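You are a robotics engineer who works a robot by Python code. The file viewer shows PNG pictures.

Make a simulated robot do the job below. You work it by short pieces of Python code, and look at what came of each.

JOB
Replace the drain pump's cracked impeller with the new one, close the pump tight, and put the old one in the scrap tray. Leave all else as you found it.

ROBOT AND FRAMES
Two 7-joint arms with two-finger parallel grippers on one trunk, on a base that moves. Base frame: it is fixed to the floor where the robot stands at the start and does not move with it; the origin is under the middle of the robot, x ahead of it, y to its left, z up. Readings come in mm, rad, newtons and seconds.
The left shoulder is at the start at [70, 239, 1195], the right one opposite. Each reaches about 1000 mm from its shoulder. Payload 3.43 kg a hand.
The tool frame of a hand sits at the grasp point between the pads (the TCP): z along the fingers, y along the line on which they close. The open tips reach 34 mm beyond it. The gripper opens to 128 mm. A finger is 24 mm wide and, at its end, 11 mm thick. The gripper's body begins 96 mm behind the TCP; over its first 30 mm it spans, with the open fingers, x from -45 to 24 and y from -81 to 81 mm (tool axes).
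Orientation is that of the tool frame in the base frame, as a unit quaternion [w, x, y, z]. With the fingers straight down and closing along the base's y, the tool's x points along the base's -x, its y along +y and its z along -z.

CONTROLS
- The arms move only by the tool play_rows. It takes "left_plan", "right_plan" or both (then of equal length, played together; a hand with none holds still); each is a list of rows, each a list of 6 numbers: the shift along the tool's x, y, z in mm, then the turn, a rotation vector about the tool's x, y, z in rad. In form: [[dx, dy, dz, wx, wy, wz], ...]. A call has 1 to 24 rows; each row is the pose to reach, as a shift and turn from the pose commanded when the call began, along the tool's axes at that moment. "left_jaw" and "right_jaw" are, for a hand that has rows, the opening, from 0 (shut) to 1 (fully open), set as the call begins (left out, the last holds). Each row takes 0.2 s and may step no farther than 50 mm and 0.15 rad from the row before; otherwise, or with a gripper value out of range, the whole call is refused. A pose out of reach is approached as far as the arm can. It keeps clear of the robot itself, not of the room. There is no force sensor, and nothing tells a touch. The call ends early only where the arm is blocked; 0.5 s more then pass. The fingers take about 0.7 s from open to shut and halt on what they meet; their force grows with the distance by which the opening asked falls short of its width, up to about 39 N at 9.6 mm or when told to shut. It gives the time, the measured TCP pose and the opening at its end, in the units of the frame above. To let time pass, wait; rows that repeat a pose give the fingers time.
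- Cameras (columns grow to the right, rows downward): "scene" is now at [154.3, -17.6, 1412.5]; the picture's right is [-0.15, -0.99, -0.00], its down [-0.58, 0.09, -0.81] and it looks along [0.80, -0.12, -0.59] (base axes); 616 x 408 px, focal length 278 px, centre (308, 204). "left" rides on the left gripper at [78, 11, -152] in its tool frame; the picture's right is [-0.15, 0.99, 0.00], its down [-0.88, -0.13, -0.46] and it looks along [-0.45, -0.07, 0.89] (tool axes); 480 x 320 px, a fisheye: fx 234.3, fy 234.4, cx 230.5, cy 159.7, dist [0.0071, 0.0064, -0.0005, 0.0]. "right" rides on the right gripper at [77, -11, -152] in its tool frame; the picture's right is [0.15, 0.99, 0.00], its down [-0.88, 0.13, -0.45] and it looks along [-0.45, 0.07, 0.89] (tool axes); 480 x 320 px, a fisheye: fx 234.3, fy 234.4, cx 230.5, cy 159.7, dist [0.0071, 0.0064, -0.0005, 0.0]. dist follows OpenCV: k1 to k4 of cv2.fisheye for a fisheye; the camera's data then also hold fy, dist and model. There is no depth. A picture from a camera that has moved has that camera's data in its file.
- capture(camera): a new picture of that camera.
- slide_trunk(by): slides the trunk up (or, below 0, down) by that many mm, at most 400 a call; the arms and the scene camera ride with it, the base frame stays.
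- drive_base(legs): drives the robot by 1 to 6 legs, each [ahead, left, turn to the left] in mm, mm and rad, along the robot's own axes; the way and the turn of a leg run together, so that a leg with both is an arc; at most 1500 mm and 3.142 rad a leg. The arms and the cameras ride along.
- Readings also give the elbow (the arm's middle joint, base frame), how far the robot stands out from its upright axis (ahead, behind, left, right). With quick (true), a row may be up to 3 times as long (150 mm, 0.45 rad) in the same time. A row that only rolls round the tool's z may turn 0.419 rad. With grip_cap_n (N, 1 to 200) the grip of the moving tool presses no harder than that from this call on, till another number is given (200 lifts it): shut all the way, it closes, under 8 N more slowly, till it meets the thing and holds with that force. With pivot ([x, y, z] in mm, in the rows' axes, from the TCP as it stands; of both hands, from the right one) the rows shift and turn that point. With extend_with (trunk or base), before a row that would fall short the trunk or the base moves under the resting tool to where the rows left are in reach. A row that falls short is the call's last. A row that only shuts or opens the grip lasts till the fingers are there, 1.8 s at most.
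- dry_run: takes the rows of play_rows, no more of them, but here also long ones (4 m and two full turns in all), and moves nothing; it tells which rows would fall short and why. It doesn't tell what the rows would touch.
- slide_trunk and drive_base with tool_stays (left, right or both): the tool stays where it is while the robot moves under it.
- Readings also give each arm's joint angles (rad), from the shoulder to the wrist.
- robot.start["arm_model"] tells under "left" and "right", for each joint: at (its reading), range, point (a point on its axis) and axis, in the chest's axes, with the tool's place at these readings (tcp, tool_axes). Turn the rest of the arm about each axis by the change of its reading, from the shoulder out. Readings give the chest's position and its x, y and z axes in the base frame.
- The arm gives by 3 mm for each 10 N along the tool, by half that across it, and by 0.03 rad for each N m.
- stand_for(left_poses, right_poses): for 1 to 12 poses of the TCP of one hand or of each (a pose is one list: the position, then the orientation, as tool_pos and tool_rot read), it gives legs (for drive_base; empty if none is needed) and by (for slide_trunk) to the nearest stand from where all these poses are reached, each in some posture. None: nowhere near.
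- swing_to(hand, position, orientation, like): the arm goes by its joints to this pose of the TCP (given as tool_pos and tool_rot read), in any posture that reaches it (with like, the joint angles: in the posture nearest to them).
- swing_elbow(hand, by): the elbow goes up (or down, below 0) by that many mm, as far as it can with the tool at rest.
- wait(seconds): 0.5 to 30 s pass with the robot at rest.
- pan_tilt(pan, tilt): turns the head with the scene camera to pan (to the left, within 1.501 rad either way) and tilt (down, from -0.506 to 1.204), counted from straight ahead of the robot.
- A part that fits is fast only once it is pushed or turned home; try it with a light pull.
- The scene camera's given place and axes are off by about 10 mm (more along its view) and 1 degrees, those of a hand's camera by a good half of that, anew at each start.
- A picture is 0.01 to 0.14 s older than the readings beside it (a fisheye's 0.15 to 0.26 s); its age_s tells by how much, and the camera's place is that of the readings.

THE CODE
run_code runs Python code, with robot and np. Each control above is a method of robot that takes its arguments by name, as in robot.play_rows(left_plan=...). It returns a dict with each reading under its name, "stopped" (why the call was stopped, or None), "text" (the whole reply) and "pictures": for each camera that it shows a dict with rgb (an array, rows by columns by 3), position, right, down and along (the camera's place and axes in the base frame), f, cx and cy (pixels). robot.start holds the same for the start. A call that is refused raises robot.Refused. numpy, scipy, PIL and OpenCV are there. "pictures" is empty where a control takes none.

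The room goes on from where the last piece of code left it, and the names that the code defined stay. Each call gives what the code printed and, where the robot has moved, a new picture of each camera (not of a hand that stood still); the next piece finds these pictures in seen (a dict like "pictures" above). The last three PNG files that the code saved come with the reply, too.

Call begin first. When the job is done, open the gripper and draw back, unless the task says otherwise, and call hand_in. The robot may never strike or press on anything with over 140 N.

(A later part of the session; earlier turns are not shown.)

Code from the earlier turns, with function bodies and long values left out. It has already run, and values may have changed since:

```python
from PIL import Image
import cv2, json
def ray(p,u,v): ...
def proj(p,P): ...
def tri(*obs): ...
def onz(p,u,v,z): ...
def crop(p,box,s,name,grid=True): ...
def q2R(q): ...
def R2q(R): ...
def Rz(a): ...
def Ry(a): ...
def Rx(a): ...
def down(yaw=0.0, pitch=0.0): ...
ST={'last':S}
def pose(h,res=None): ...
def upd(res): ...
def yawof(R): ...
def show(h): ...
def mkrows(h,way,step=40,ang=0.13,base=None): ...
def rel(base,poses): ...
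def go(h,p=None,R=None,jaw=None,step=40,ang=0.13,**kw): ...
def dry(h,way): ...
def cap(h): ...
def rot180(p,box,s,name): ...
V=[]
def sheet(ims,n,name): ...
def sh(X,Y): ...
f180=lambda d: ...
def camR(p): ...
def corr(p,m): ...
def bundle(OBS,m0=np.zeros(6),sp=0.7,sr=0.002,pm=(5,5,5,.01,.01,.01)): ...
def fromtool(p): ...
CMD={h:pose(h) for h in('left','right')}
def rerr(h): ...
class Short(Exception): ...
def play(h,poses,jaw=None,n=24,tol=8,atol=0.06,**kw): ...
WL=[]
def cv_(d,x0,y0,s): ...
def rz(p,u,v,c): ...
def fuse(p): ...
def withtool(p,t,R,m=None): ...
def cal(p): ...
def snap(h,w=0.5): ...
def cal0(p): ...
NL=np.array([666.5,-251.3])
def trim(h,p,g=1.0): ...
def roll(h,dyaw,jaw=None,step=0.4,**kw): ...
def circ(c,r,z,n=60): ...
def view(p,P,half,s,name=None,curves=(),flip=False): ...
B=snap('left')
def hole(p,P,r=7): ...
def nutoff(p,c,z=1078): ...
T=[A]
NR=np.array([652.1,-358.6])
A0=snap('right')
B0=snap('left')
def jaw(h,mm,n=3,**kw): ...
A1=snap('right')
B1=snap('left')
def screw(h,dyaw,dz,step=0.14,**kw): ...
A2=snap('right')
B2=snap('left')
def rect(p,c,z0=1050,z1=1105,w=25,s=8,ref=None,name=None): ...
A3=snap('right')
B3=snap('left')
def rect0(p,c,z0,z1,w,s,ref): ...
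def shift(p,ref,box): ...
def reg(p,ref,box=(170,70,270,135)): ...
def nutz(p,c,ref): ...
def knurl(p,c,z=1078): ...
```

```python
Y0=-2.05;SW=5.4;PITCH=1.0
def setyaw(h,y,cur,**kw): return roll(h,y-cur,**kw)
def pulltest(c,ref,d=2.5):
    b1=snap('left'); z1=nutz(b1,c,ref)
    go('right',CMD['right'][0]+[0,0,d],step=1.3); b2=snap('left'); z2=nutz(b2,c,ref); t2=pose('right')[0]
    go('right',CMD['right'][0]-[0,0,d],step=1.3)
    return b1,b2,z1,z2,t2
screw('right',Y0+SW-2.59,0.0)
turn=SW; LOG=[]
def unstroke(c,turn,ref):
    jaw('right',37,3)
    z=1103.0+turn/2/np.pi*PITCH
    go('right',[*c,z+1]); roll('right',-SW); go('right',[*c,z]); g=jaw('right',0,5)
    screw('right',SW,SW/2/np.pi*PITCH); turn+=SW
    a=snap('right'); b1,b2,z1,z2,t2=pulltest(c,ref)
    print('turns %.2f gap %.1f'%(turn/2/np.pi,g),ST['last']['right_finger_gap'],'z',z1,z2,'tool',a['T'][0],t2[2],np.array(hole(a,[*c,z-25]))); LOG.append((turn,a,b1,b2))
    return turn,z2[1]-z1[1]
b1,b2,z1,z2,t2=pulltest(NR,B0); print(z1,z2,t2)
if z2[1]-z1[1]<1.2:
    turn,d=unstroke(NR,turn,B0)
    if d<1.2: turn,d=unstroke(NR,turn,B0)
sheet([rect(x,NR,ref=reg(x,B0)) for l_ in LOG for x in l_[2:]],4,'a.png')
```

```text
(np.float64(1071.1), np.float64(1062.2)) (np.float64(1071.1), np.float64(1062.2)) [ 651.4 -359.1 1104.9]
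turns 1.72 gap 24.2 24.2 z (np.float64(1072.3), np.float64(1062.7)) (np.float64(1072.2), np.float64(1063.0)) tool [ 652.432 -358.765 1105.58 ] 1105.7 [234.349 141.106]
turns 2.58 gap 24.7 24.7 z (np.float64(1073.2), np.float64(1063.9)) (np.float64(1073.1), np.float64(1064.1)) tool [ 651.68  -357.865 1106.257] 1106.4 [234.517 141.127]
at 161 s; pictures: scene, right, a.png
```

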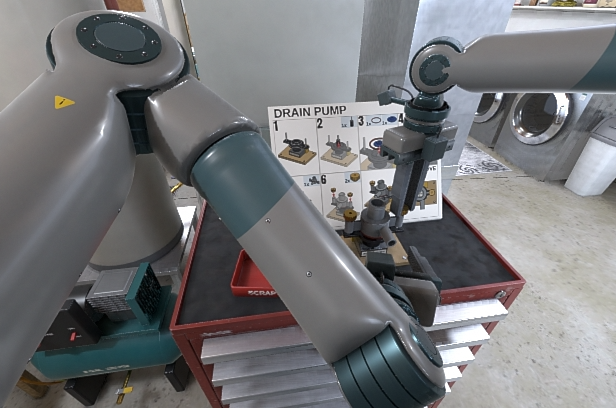

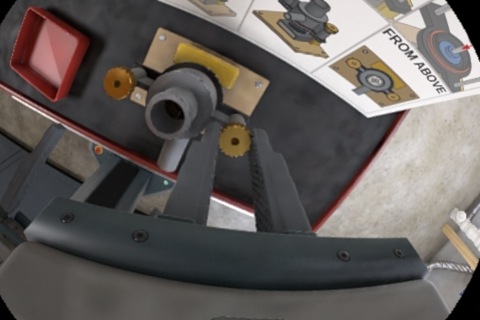

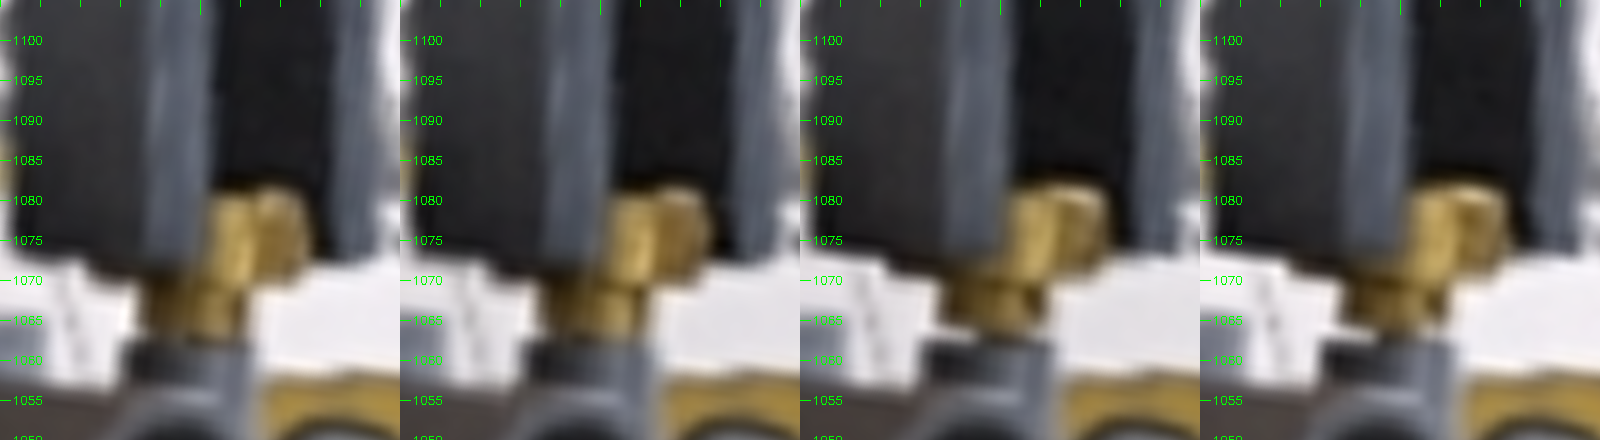

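```python
for i in range(4):
    turn,d=unstroke(NR,turn,B0)
    if d>1.2: break
sheet([rect(x,NR,ref=reg(x,B0)) for l_ in LOG[2:] for x in l_[2:]],4,'a.png')
```

```text
turns 3.44 gap 24.6 24.6 z (np.float64(1073.5), np.float64(1064.2)) (np.float64(1073.1), np.float64(1064.2)) tool [ 651.909 -358.704 1106.381] 1106.6 [234.456 141.652]
turns 4.30 gap 24.5 24.5 z (np.float64(1074.2), np.float64(1065.3)) (np.float64(1077.1), np.float64(1067.9)) tool [ 652.835 -359.306 1107.58 ] 1110.9 [234.333 141.324]
at 199 s; pictures: scene, a.png
```

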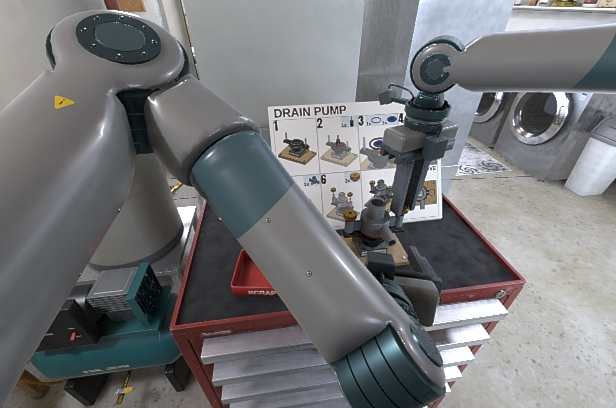

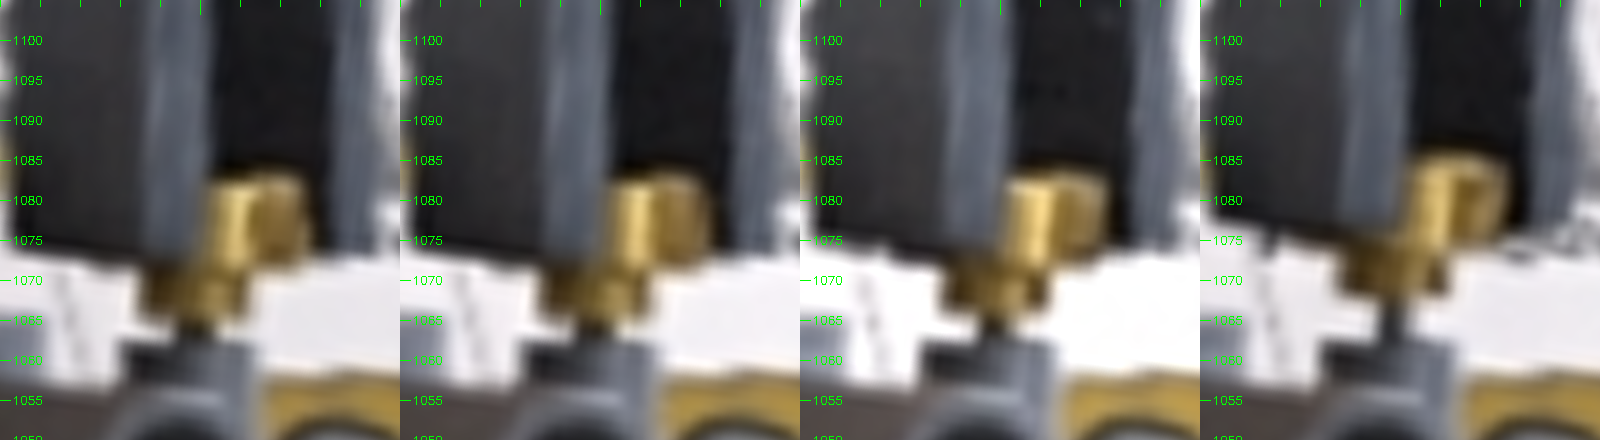

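```python
FREE_R=(CMD['right'][0].copy(),turn)
go('right',CMD['right'][0]+[0,0,8],step=2); b1=snap('left')
go('right',CMD['right'][0]+[0,0,22],step=5); b2=snap('left'); a=snap('right'); show('right'); print(hole(a,[*NR,1112]))
sheet([rect(x,NR,z1=1120,ref=reg(x,B0)) for x in (b1,b2)],4,'a.png')
Vc=[cal(v) for v in V]; WLc=[cal(v) for v in WL]
print('cardBR',tri((Vc[0],*sh(100,503)),(Vc[1],*sh(1041,757)),(Vc[2],*sh(570,1561)),(WLc[0],*sh(125,591)),(WLc[5],130+87/6-.5,733/6-.5)))
print('cardBL',tri((Vc[3],*sh(1282,1567)),(Vc[4],*sh(175,707)),(WLc[1],*sh(1355,762)),(WLc[2],*sh(133,1503)),(WLc[5],130+1281/6-.5,254/6-.5)))
print('boardFL',tri((Vc[0],*sh(671,252)),(Vc[2],*sh(331,840)),(Vc[3],*sh(1401,1217)),(Vc[4],*sh(512,509)),(WLc[0],*sh(573,208)),(WLc[1],*sh(1401,394))))
crop(b2,(140,30,290,110),9,'b.png')
```

```text
right t 202.9 pos [ 650.4 -359.9 1136.7] yaw -2.937 z [ 0.002  0.004 -1.   ] gap 0.2 err [-1.7   -1.3   -0.597] q [-0.944, 2.389, 1.154, 1.801, 2.009, -1.506, -2.532]
(np.float64(237.9979921247786), np.float64(152.8032129511975))
cardBR (array([ 678.78 , -433.309, 1054.583]), [20.9, 29.2, 27.4, 31.3, 38.7])
cardBL (array([ 764.037, -118.185,  964.609]), [0.2, 1.0, 1.1, 0.3, 1.6])
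boardFL (array([ 619.377, -224.842,  972.511]), [0.6, 0.3, 0.6, 0.3, 0.6, 0.8])
at 203 s; pictures: scene, right, a.png, b.png
```

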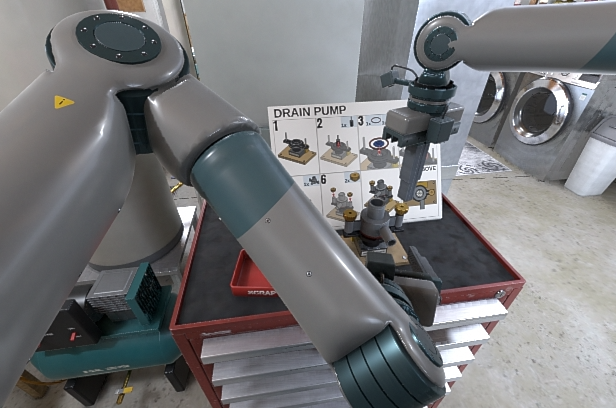

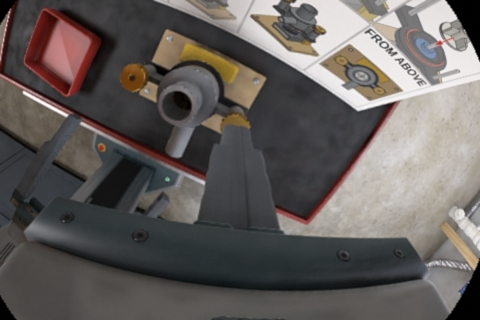

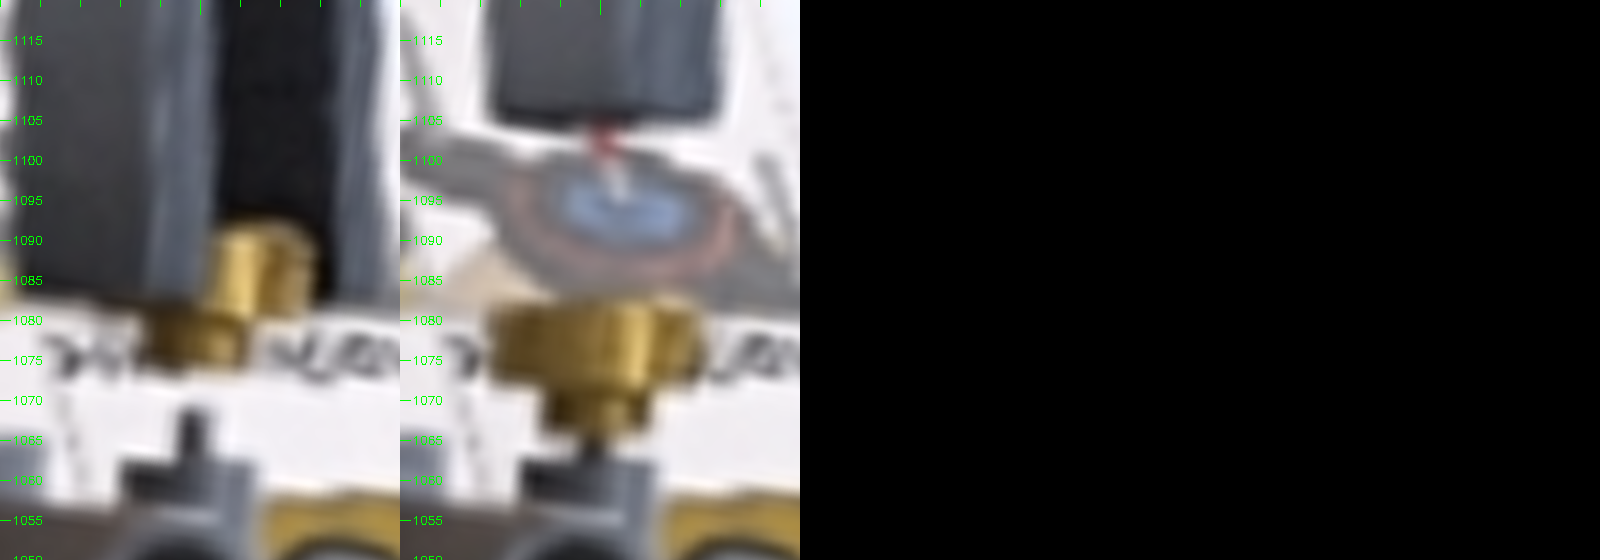

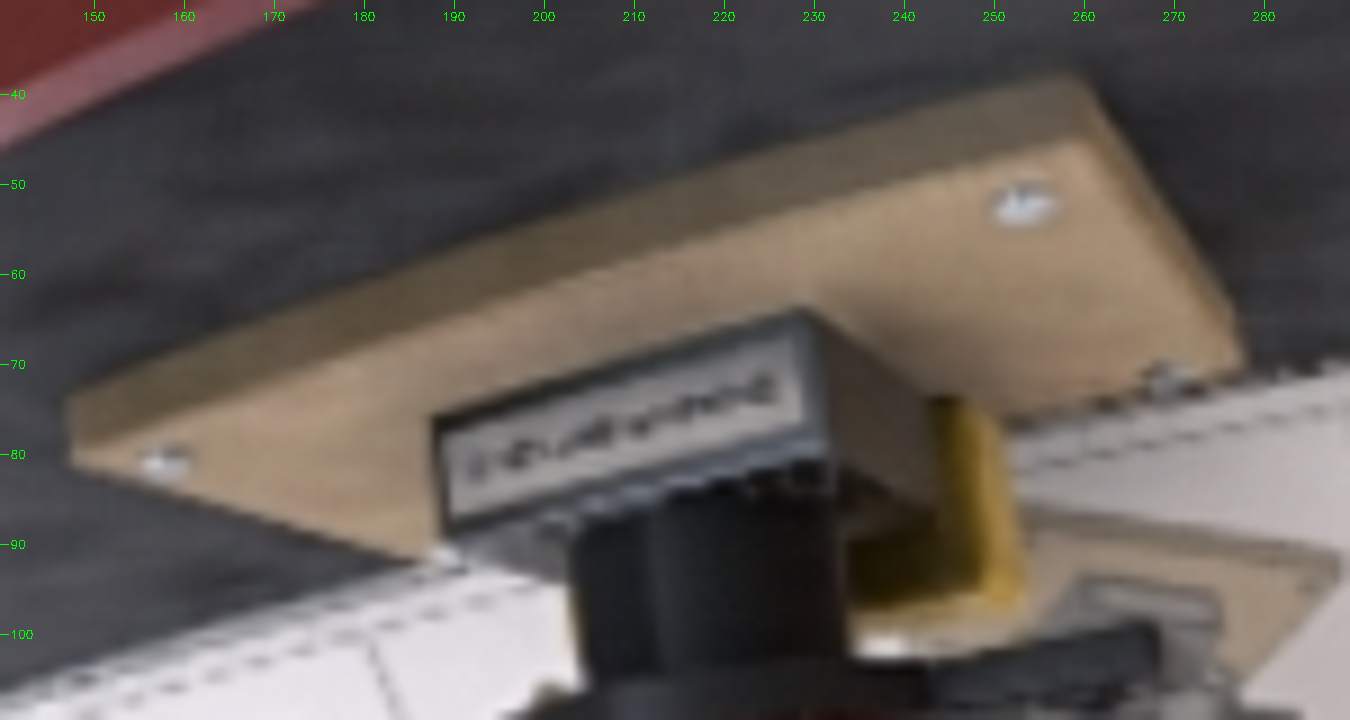

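```python
jaw('right',38,4); roll('right',1.444-(Y0+SW)); go('right',[*NR,1122]); a=snap('right'); b=snap('left')
print(nutz(b,NR,B0),nutoff(a,NR,1082.3),a['T'][0])
go('right',[*NR,1101.5],step=6); a0=snap('right'); print(nutoff(a0,NR,1082.3),a0['T'][0])
print('gap',jaw('right',0,8,grip_cap_n=15)); a1=snap('right'); print(nutoff(a1,NR,1082.3),a1['T'][0])
AA=[a0,a1];BB=[]
for i in range(3):
    go('right',CMD['right'][0]+[0,0,3],step=1.5); a=snap('right'); b=snap('left'); AA.append(a);BB.append(b)
    print(CMD['right'][0][2],a['T'][0],ST['last']['right_finger_gap'],np.array(hole(a,a['T'][0]-[0,0,19])))
sheet([view(x,x['T'][0]-[0,0,19],25,8) for x in AA[1:]]+[rect(x,NR,z1=1100,ref=reg(x,B0)) for x in BB],4,'a.png')
```

```text
(np.float64(1082.3), np.float64(1065.6)) (array([ 652.901, -358.943, 1082.3  ]), array([-0.322,  0.303]), (np.float64(234.69010829561367), np.float64(136.29067923491024))) [ 653.143 -359.309 1121.628]
(array([ 653.427, -358.797, 1082.3  ]), array([0.663, 0.619]), (np.float64(233.45521195574082), np.float64(145.3657298629357))) [ 652.717 -359.438 1102.687]
gap 25.3
(array([ 652.459, -358.568, 1082.3  ]), array([0.136, 0.78 ]), (np.float64(234.1215216612704), np.float64(145.6926986355223))) [ 652.281 -359.36  1102.451]
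1104.5 [ 652.022 -358.791 1104.487] 25.3 [234.124 145.719]
1107.5 [ 652.262 -359.1   1106.733] 25.3 [234.126 145.674]
1110.5 [ 652.363 -359.248 1111.284] 25.3 [234.09  145.651]
at 217 s; pictures: scene, right, a.png
```

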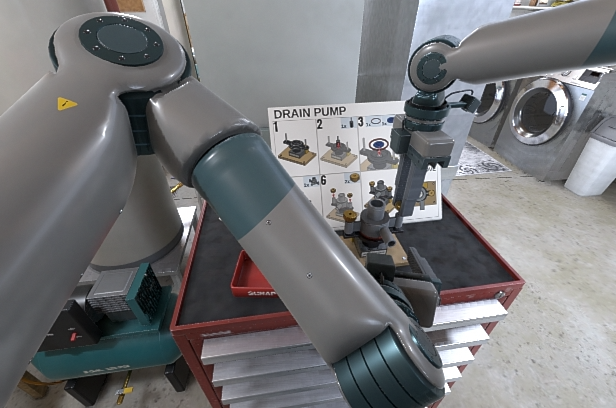

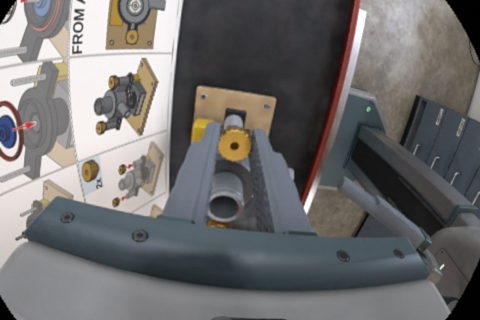

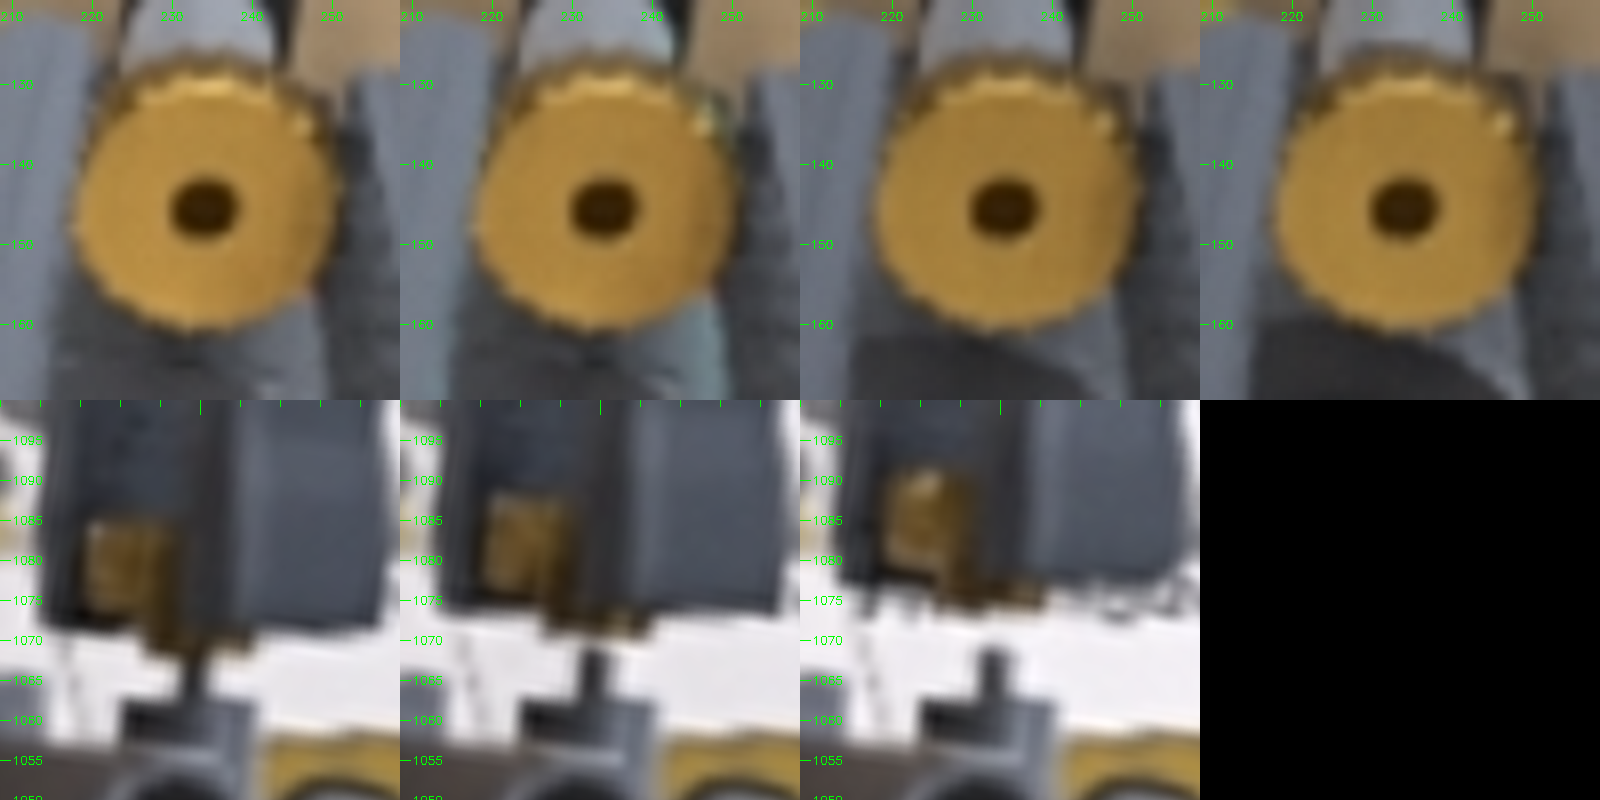

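```python
AA=[];BB=[]
for i,d in enumerate([2,2,3,3]):
    go('right',CMD['right'][0]+[0,0,d],step=1.5); a=snap('right',1.0); b=snap('left'); AA.append(a);BB.append(b)
    uv=np.array(hole(a,a['T'][0]-[0,0,19]))
    print(CMD['right'][0][2],a['T'][0],ST['last']['right_finger_gap'],uv)
    if np.linalg.norm(uv-[234.1,145.7])>0.7: break
sheet([view(x,x['T'][0]-[0,0,19],25,8) for x in AA]+[rect(x,NR,z0=1060,z1=1110,ref=reg(x,B0)) for x in BB],len(AA),'a.png')
```

```text
1112.5 [ 652.564 -359.452 1112.332] 25.3 [234.086 145.679]
1114.5 [ 652.701 -361.233 1114.49 ] 25.3 [234.087 145.659]
1117.5 [ 652.153 -360.172 1118.847] 25.3 [234.103 145.655]
1120.5 [ 652.116 -359.009 1121.003] 25.3 [234.088 145.668]
at 226 s; pictures: scene, right, a.png
```

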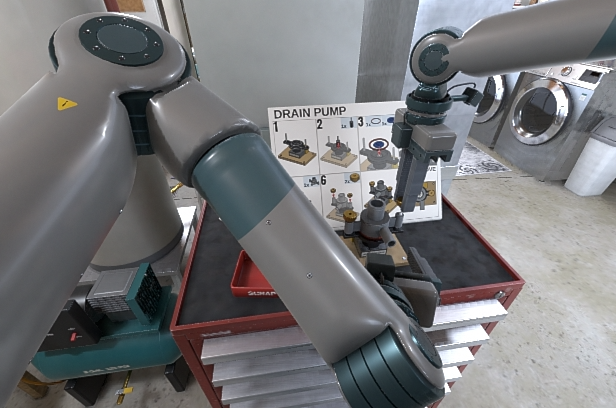

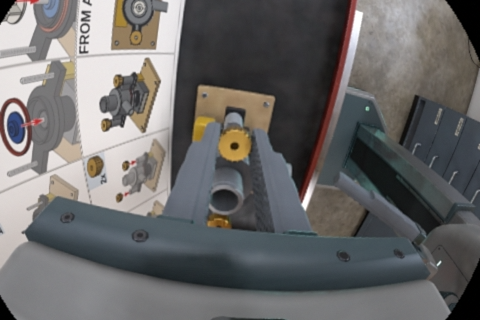

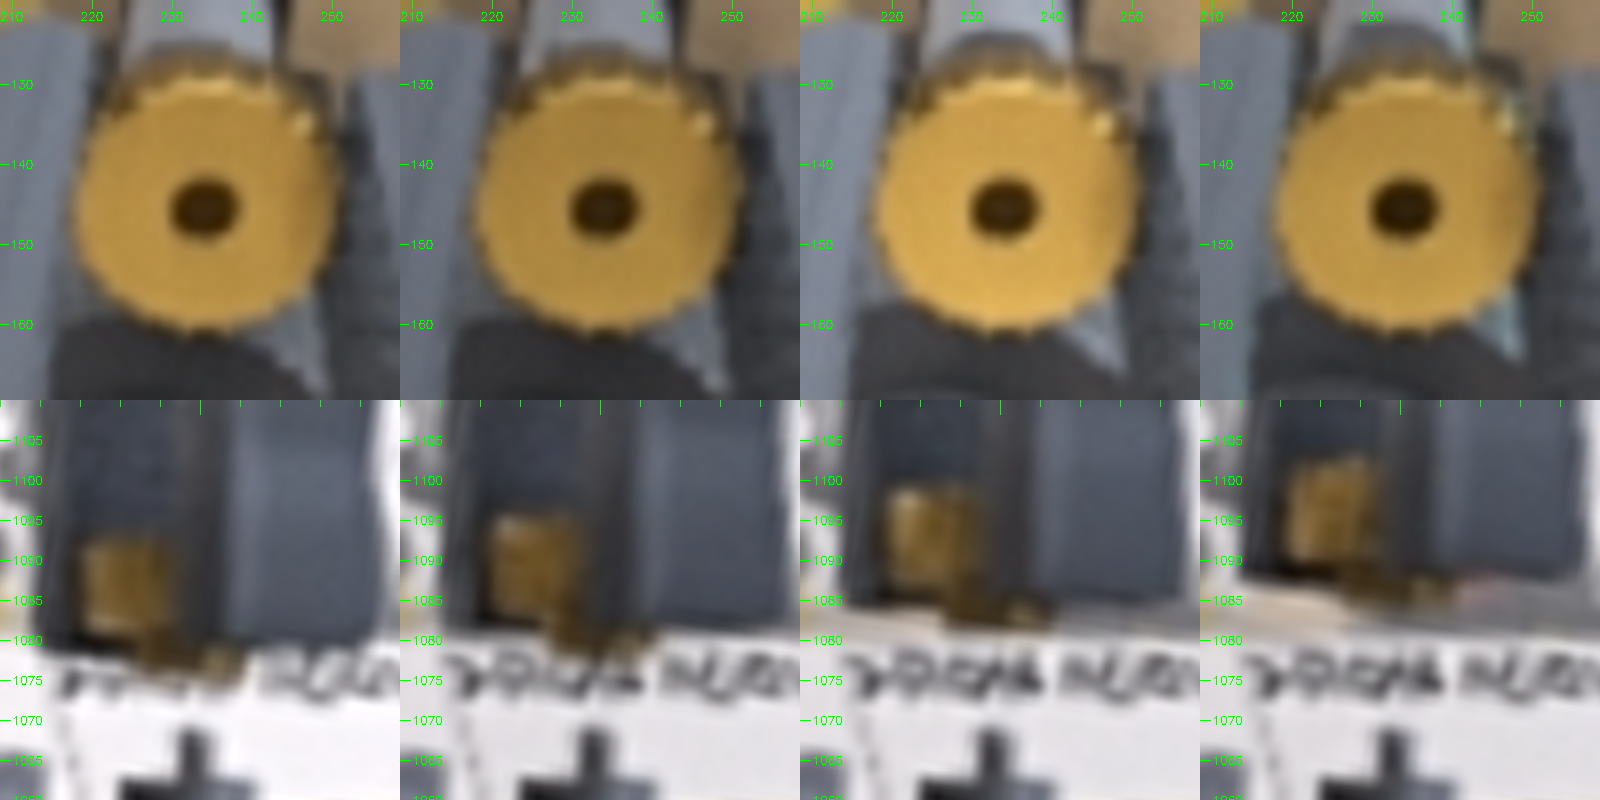

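```python
bb=reg(b2,B0)
print([rz(bb,140+x/9-.5,30+y/9-.5,np.array([619.4,-224.8])) for x,y in [(1085,148),(1078,72)]])
SP1=np.array([592.,-445])
go('right',[640,-400,1120],step=15); go('right',[*SP1,1100],step=20); go('right',[*SP1,1010],step=15)
for z in (1003,1000.5,998.5,997):
    go('right',[*SP1,z],step=2); a=snap('right'); print(z,a['T'][0],ST['last']['right_finger_gap'],np.array(hole(a,a['T'][0]-[0,0,19])))
b=snap('left')
sheet([view(a,a['T'][0]-[0,0,19],40,8),view(b,[*SP1,970],40,8,flip=True)],2,'a.png')
```

```text
[(0.2, 971.3), (1.0, 961.3)]
1003 [ 592.686 -445.854 1003.63 ] 25.3 [234.05  146.048]
1000.5 [ 592.741 -445.564 1000.699] 25.3 [234.08  146.491]
998.5 [ 593.171 -446.427  998.82 ] 25.3 [234.152 146.065]
997 [ 593.469 -444.796  997.684] 25.3 [234.13  146.056]
at 235 s; pictures: scene, right, a.png
```

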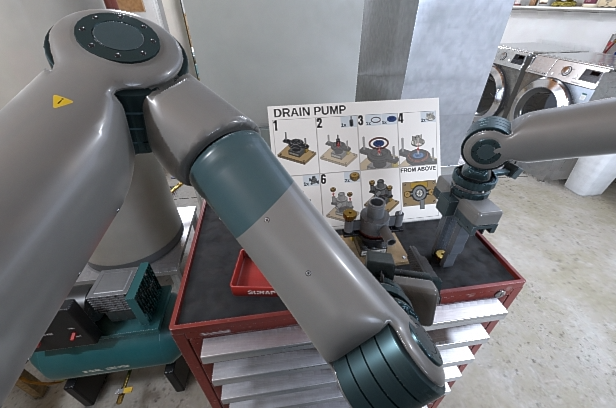

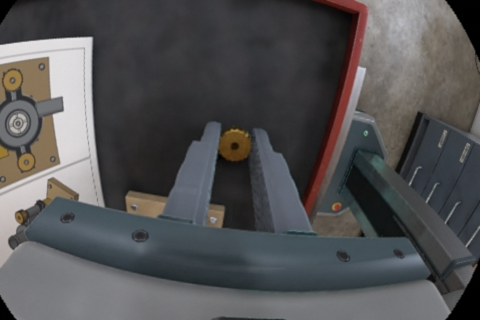

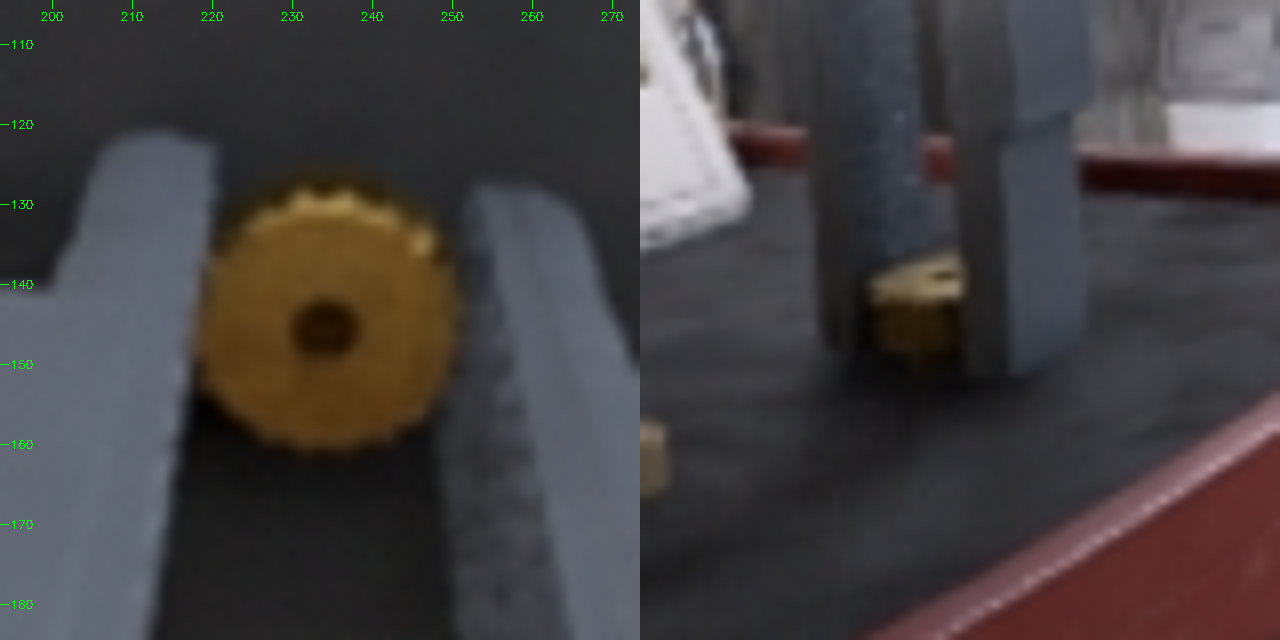

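```python
go('right',[*SP1,995.5],step=2); a=snap('right'); print(a['T'][0])
go('right',[*SP1,996.5],step=2)
jaw('right',40,5); a=snap('right'); print(a['T'][0],np.array(hole(a,a['T'][0]-[0,0,19])))
go('right',[*SP1,1030],step=10); a2=snap('right'); print(nutoff(a2,SP1,978.5))
go('right',[*SP1,1150]); 
go('right',[*NL,1150]); roll('right',Y0-1.444); go('right',[*NL,1117],step=12); a3=snap('right'); BL0=snap('left'); print(nutoff(a3,NL),a3['T'][0]); show('right')
sheet([view(a2,[*SP1,978],40,8),view(a3,[*NL,1078],40,8)],2,'a.png')
```

```text
[ 593.17  -446.197  996.784]
[ 593.263 -445.979  996.569] [234.801 145.658]
(array([ 592.11, -445.28,  978.5 ]), array([0.005, 0.254]), (np.float64(234.3109157641394), np.float64(131.54732440154382)))
t: 244.4
left_tool_pos: [547.6, -236.8, 1084.6]
left_tool_rot: [0.529, 0.187, 0.819, -0.121]
left_finger_gap: 127.9
left_joint angles: [1.99, -0.197, -1.873, 2.347, -2.428, 1.778, -0.819]
left_elbow: [576.6, 35.3, 1357.8]
right_tool_pos: [663.6, -254.0, 1150.5]
right_tool_rot: [0.0, -0.323, 0.946, 0.001]
right_finger_gap: 40.4
right_joint angles: [-1.148, 2.557, 1.487, 1.765, 1.941, -1.648, 0.398]
right_elbow: [467.8, -528.1, 1352.4]
right hand out of reach, approached as far as the arm can: row 3 (row 3: joint 1, 2 at its end (1 is at the shoulder); short by 3.0 mm and 0.384 rad)
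right joints allow a turn about the tool's z of: [2.618, -3.316]
trunk travel left (down, up): [-680.0, 260.0]
robot x, y, heading: [108.6, -36.8, -0.124]
stands out: [637.0, 299.0, 308.0, 522.0]
chest position: [116.5, -34.0, 1199.2]
chest axes: [[0.9924, -0.1231, -0.004], [0.1231, 0.9924, 0.0014], [0.0038, -0.0018, 1.0]]
head pan, tilt: [-0.148, 0.621]
Traceback (most recent call last):
  File "code29", line 7, in <module>
    go('right',[*NL,1150]); roll('right',Y0-1.444); go('right',[*NL,1117],step=12); a3=snap('right'); BL0=snap('left'); print(nutoff(a3,NL),a3['T'][0]); show('right')
                            ~~~~^^^^^^^^^^^^^^^^^^
  File "code18", line 7, in roll
    return play(h,[(p,R@Rz(-dyaw*(i+1)/n)) for i in range(n)],jaw,**kw)
  File "code12", line 16, in play
    print(res['text']); CMD[h]=pose(h); raise Short()
                                        ^^^^^^^^^^^^^
Short
at 244 s; pictures: scene, right
```

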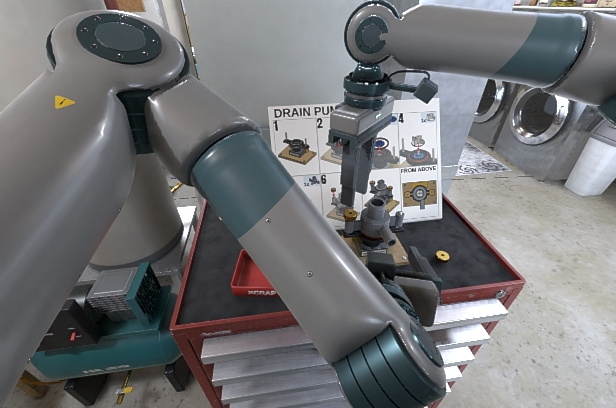

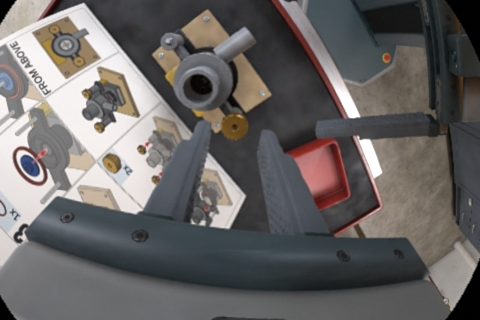

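```python
CMD['right']=pose('right')
go('right',[650,-300,1230],down(0.4)); go('right',[520,-540,1280],down(-0.127)); show('right')
q=ST['last']['right_joint angles']; like=[q[0]+np.pi,np.pi-q[1],q[2]-np.pi]+list(q[3:]); print(like)
like[0]=min(like[0],2.3)
try:
    r=upd(robot.swing_to(hand='right',position=[520,-540,1280],orientation=R2q(down(-0.127)),like=[float(x) for x in like])); print(r['text'])
    CMD['right']=(np.array([520.,-540,1280]),down(-0.127)); show('right')
except robot.Refused as e: print('refused',e)
```

```text
right t 247.5 pos [ 524.  -540.6 1279.3] yaw -0.122 z [ 0.006 -0.    -1.   ] gap 40.4 err [ 4.  -0.6 -0.7] q [-0.361, 2.112, 0.803, 1.735, 2.142, -1.815, 0.546]
[2.7805926535897934, 1.029592653589793, -2.338592653589793, 1.735, 2.142, -1.815, 0.546]
t: 256.4
left_tool_pos: [547.5, -236.8, 1084.6]
left_tool_rot: [0.529, 0.187, 0.819, -0.121]
left_finger_gap: 127.9
left_joint angles: [1.986, -0.195, -1.878, 2.349, -2.433, 1.777, -0.817]
left_elbow: [578.0, 35.8, 1363.8]
right_tool_pos: [519.9, -540.3, 1281.0]
right_tool_rot: [0.001, 0.063, 0.998, 0.0]
right_finger_gap: 40.4
right_joint angles: [2.616, 1.096, -2.077, 1.742, 2.086, -1.93, 0.625]
right_elbow: [232.6, -659.6, 1382.7]
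trunk travel left (down, up): [-680.0, 260.0]
robot x, y, heading: [108.6, -36.8, -0.124]
stands out: [545.0, 299.0, 307.0, 692.0]
chest position: [114.9, -35.7, 1199.1]
chest axes: [[0.9924, -0.1231, -0.0031], [0.1231, 0.9924, 0.0023], [0.0028, -0.0026, 1.0]]
head pan, tilt: [-0.148, 0.621]
right t 256.4 pos [ 519.9 -540.3 1281. ] yaw -0.126 z [ 0.002 -0.    -1.   ] gap 40.4 err [-0.1 -0.3  1. ] q [2.616, 1.096, -2.077, 1.742, 2.086, -1.93, 0.625]
at 256 s; pictures: scene, right
```

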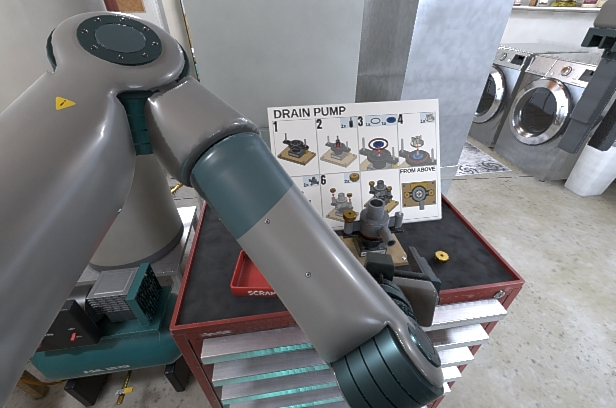

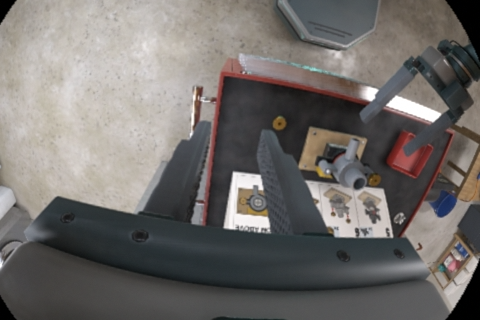

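```python
dry('right',[([650,-330,1180],down(-0.127)),([*NL,1150],down(-0.127)),([*NL,1100],down(-2.05))])
go('right',[640,-340,1180]); go('right',[*NL,1150],jaw=37/128); roll('right',Y0+0.127); show('right')
a=snap('right'); trim('right',a); go('right',[*NL,1135],step=12); a=snap('right'); print(nutoff(a,NL),a['T'][0])
go('right',[*NL,1119],step=8)
T=[snap('right')]; BL0=snap('left')
for i in range(4):
    roll('right',SW/4); T.append(snap('right'))
for t in T:
    P,o,uv=nutoff(t,NL); print('yaw %.2f'%yawof(t['T'][1]),t['T'][0],t['T'][1][:2,2],P[:2],o,np.array(uv))
show('right')
print(nutz(BL0,NL,BL0)); rect(BL0,NL,name='a.png')
```

```text
every row is in reach
right t 261.8 pos [ 668.  -250.2 1149.2] yaw -2.052 z [ 0.004  0.005 -1.   ] gap 37.2 err [ 1.5  1.1 -0.8] q [2.484, 0.342, -2.436, 1.752, 2.416, -1.126, 2.747]
(array([ 666.41 , -251.312, 1078.   ]), array([-0.546,  0.266]), (np.float64(233.6751391916401), np.float64(128.71580731123666))) [ 666.751 -251.727 1135.846]
yaw -2.05 [ 666.413 -252.195 1118.886] [0.004 0.002] [ 666.416 -251.826] [-0.172  0.269] [234.036 135.085]
yaw -0.70 [ 664.426 -251.352 1119.131] [-0.003  0.   ] [ 665.59  -251.235] [1.272 0.104] [235.192 136.316]
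yaw 0.65 [ 666.028 -252.986 1119.399] [-0.006  0.003] [ 665.313 -252.775] [-0.482  0.075] [234.785 134.784]
yaw 2.00 [ 665.82  -253.417 1119.466] [0.    0.004] [ 666.828 -252.461] [0.987 0.788] [232.87  135.186]
yaw -2.93 [ 666.727 -252.491 1119.143] [-0.004  0.004] [ 667.197 -251.24 ] [0.646 1.075] [233.422 134.13 ]
right t 274.1 pos [ 667.  -252.2 1118.7] yaw -2.935 z [-0.004  0.004 -1.   ] gap 37.2 err [ 0.5 -0.9 -0.3] q [1.854, 0.59, -1.536, 1.787, 1.845, -1.703, -2.251]
(np.float64(1077.2), np.float64(1061.2))
at 274 s; pictures: scene, right, a.png
```

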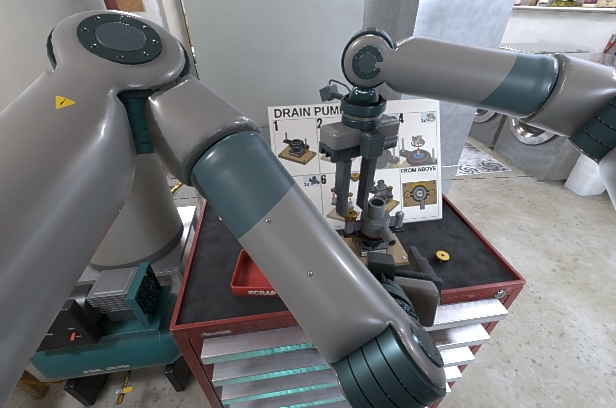

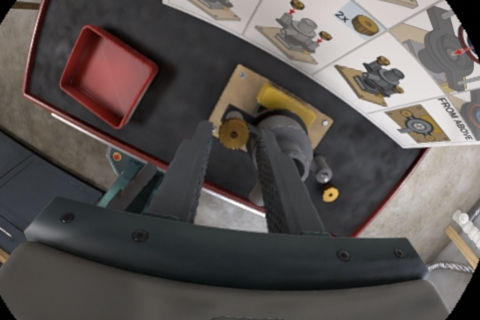

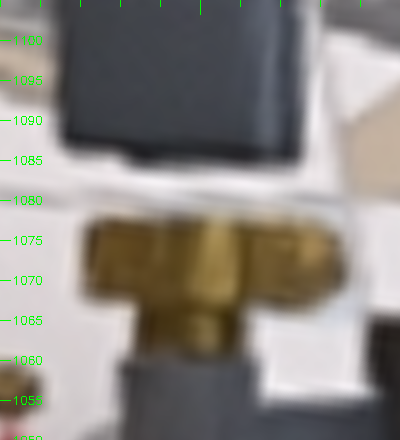

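```python
NL=np.array([666.3,-251.8]); CMD['right']=(np.array([665.9,-252.3,1119.2]),CMD['right'][1])
def unstroke(c,turn,ref,cap_=200):
    jaw('right',37,3)
    z=1102.6+turn/2/np.pi*PITCH
    go('right',[*c,max(z+1,CMD['right'][0][2])]); roll('right',-SW); go('right',[*c,z],step=6); g=jaw('right',0,7,grip_cap_n=cap_)
    screw('right',SW,SW/2/np.pi*PITCH); turn+=SW
    a=snap('right'); b1,b2,z1,z2,t2=pulltest(c,ref,2.0)
    print('turns %.2f gap %.1f'%(turn/2/np.pi,g),ST['last']['right_finger_gap'],'z',z1,z2,'tool',a['T'][0],t2[2],np.array(hole(a,[*c,z-25]))); LOG.append((turn,a,b1,b2))
    return turn,z2[1]-z1[1]
LOG=[];turn=0
turn,d=unstroke(NL,turn,BL0)
turn,d=unstroke(NL,turn,BL0,22)
sheet([rect(x,NL,ref=reg(x,BL0)) for l_ in LOG for x in l_[2:]],4,'a.png')
```

```text
turns 0.86 gap 24.3 24.3 z (np.float64(1078.6), np.float64(1061.7)) (np.float64(1078.5), np.float64(1061.8)) tool [ 666.51  -251.117 1103.773] 1103.0 [234.434 142.518]
turns 1.72 gap 24.8 24.4 z (np.float64(1079.3), np.float64(1062.3)) (np.float64(1079.3), np.float64(1062.4)) tool [ 666.24  -251.516 1103.867] 1103.9 [234.04  142.265]
at 313 s; pictures: scene, right, a.png
```

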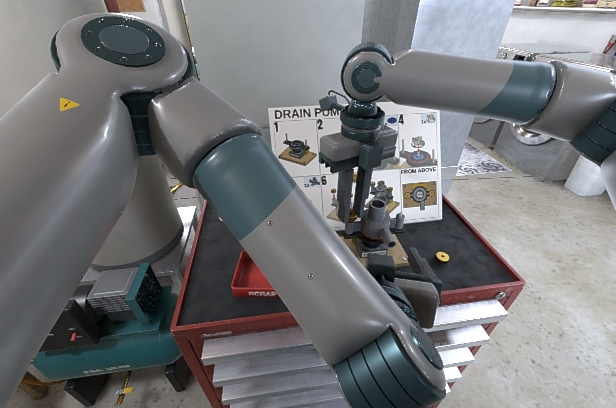

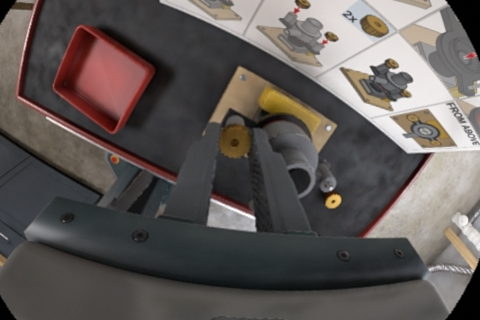

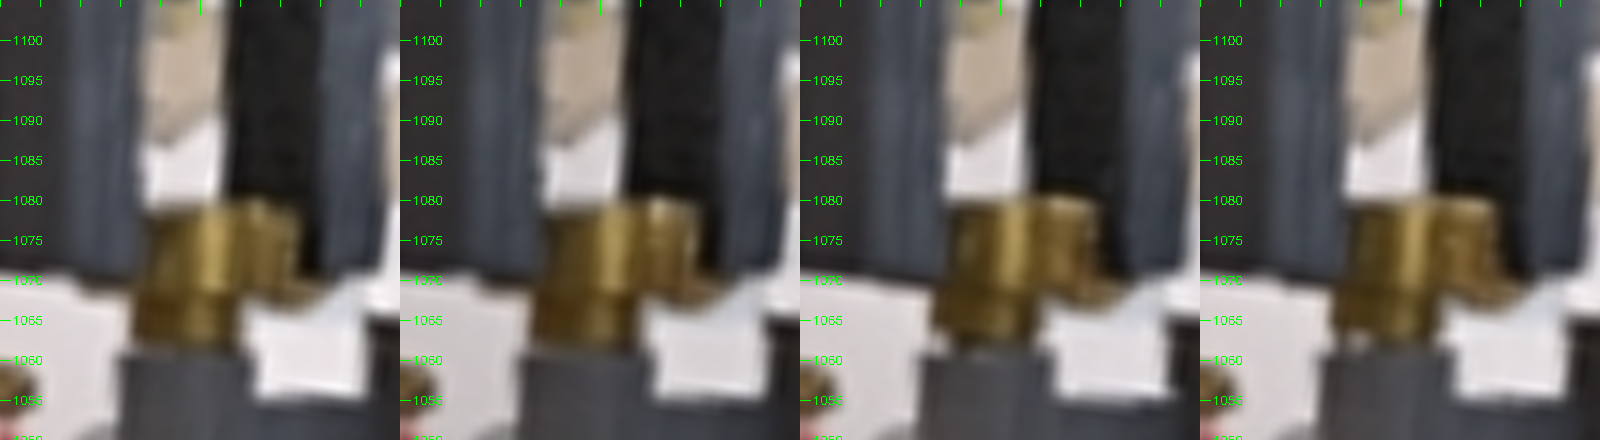

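```python
for i in range(4):
    turn,d=unstroke(NL,turn,BL0,20)
    if d>1.0: break
sheet([rect(x,NL,ref=reg(x,BL0)) for l_ in LOG[2:] for x in l_[2:]],4,'a.png')
```

```text
turns 2.58 gap 25.1 25.1 z (np.float64(1079.8), np.float64(1063.8)) (np.float64(1080.0), np.float64(1064.0)) tool [ 666.675 -251.899 1106.082] 1106.3 [234.289 141.604]
turns 3.44 gap 25.1 24.8 z (np.float64(1080.9), np.float64(1064.5)) (np.float64(1080.9), np.float64(1064.7)) tool [ 665.801 -251.433 1106.223] 1106.0 [234.106 141.889]
turns 4.30 gap 24.5 24.5 z (np.float64(1081.9), np.float64(1065.5)) (np.float64(1083.7), np.float64(1067.4)) tool [ 665.017 -251.099 1107.501] 1109.0 [233.892 142.282]
at 371 s; pictures: scene, a.png
```

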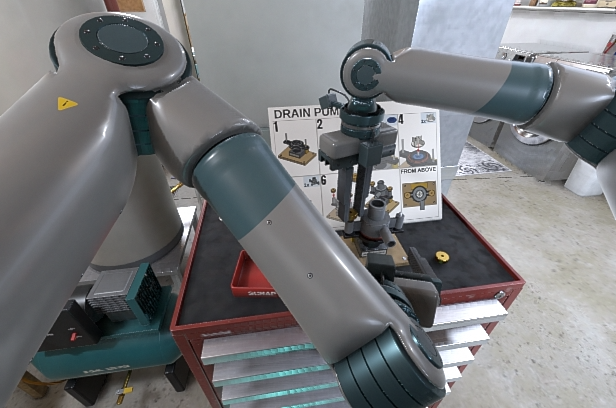

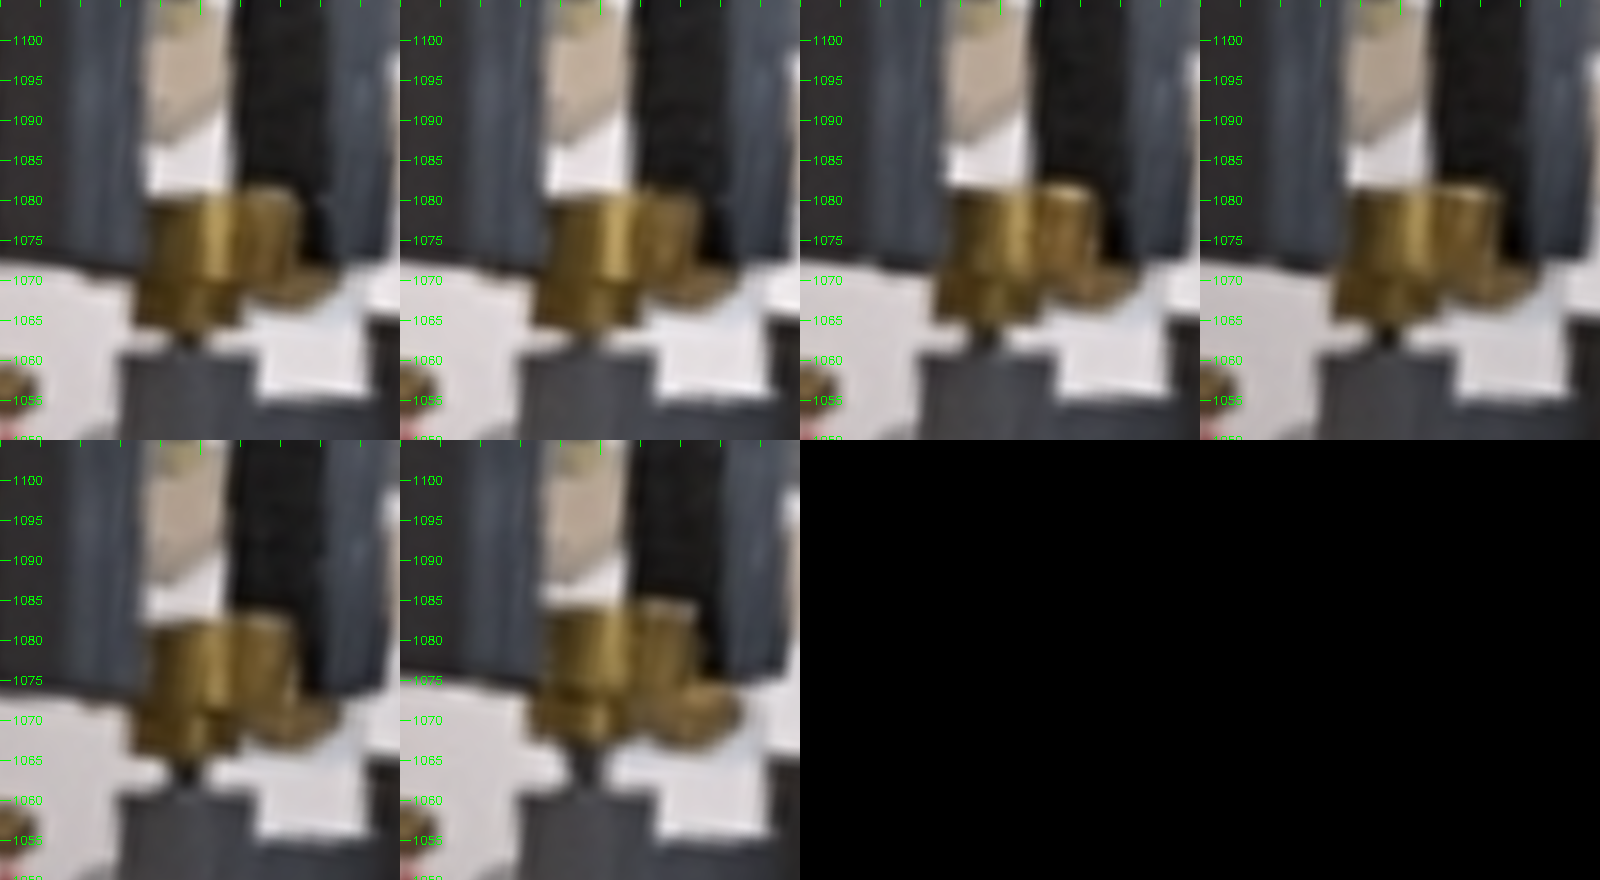

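```python
jaw('right',37,4); roll('right',1.444-(Y0+SW))
go('right',[*NL,1101.5],step=3); a0=snap('right'); print(nutoff(a0,NL,1082.3),a0['T'][0])
print('gap',jaw('right',0,8,grip_cap_n=15)); a1=snap('right'); print(nutoff(a1,NL,1082.3),a1['T'][0])
uv0=np.array(hole(a1,a1['T'][0]-[0,0,19]))
AA=[];BB=[]
for i,d in enumerate([4,4,5,6]):
    go('right',CMD['right'][0]+[0,0,d],step=1.5); a=snap('right',0.7); b=snap('left'); AA.append(a);BB.append(b)
    uv=np.array(hole(a,a['T'][0]-[0,0,19]))
    print(CMD['right'][0][2],a['T'][0],ST['last']['right_finger_gap'],uv)
    if np.linalg.norm(uv-uv0)>0.9: break
sheet([view(x,x['T'][0]-[0,0,19],25,8) for x in AA]+[rect(x,NL,z0=1055,z1=1105,ref=reg(x,BL0)) for x in BB],len(AA),'a.png')
```

```text
(array([ 666.468, -252.356, 1082.3  ]), array([ 0.208, -0.289]), (np.float64(234.06527474415697), np.float64(144.86657068591316))) [ 666.24  -252.117 1101.6  ]
gap 25.1
(array([ 666.289, -251.662, 1082.3  ]), array([-0.53 ,  0.269]), (np.float64(234.9913539327723), np.float64(145.31046570363978))) [ 666.829 -252.042 1102.065]
1105.5 [ 666.762 -252.209 1106.436] 25.1 [235.16  145.347]
1109.5 [ 666.216 -252.171 1109.726] 25.1 [235.716 145.326]
1114.5 [ 665.268 -251.844 1114.766] 25.1 [235.983 145.646]
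at 385 s; pictures: scene, right, a.png
```

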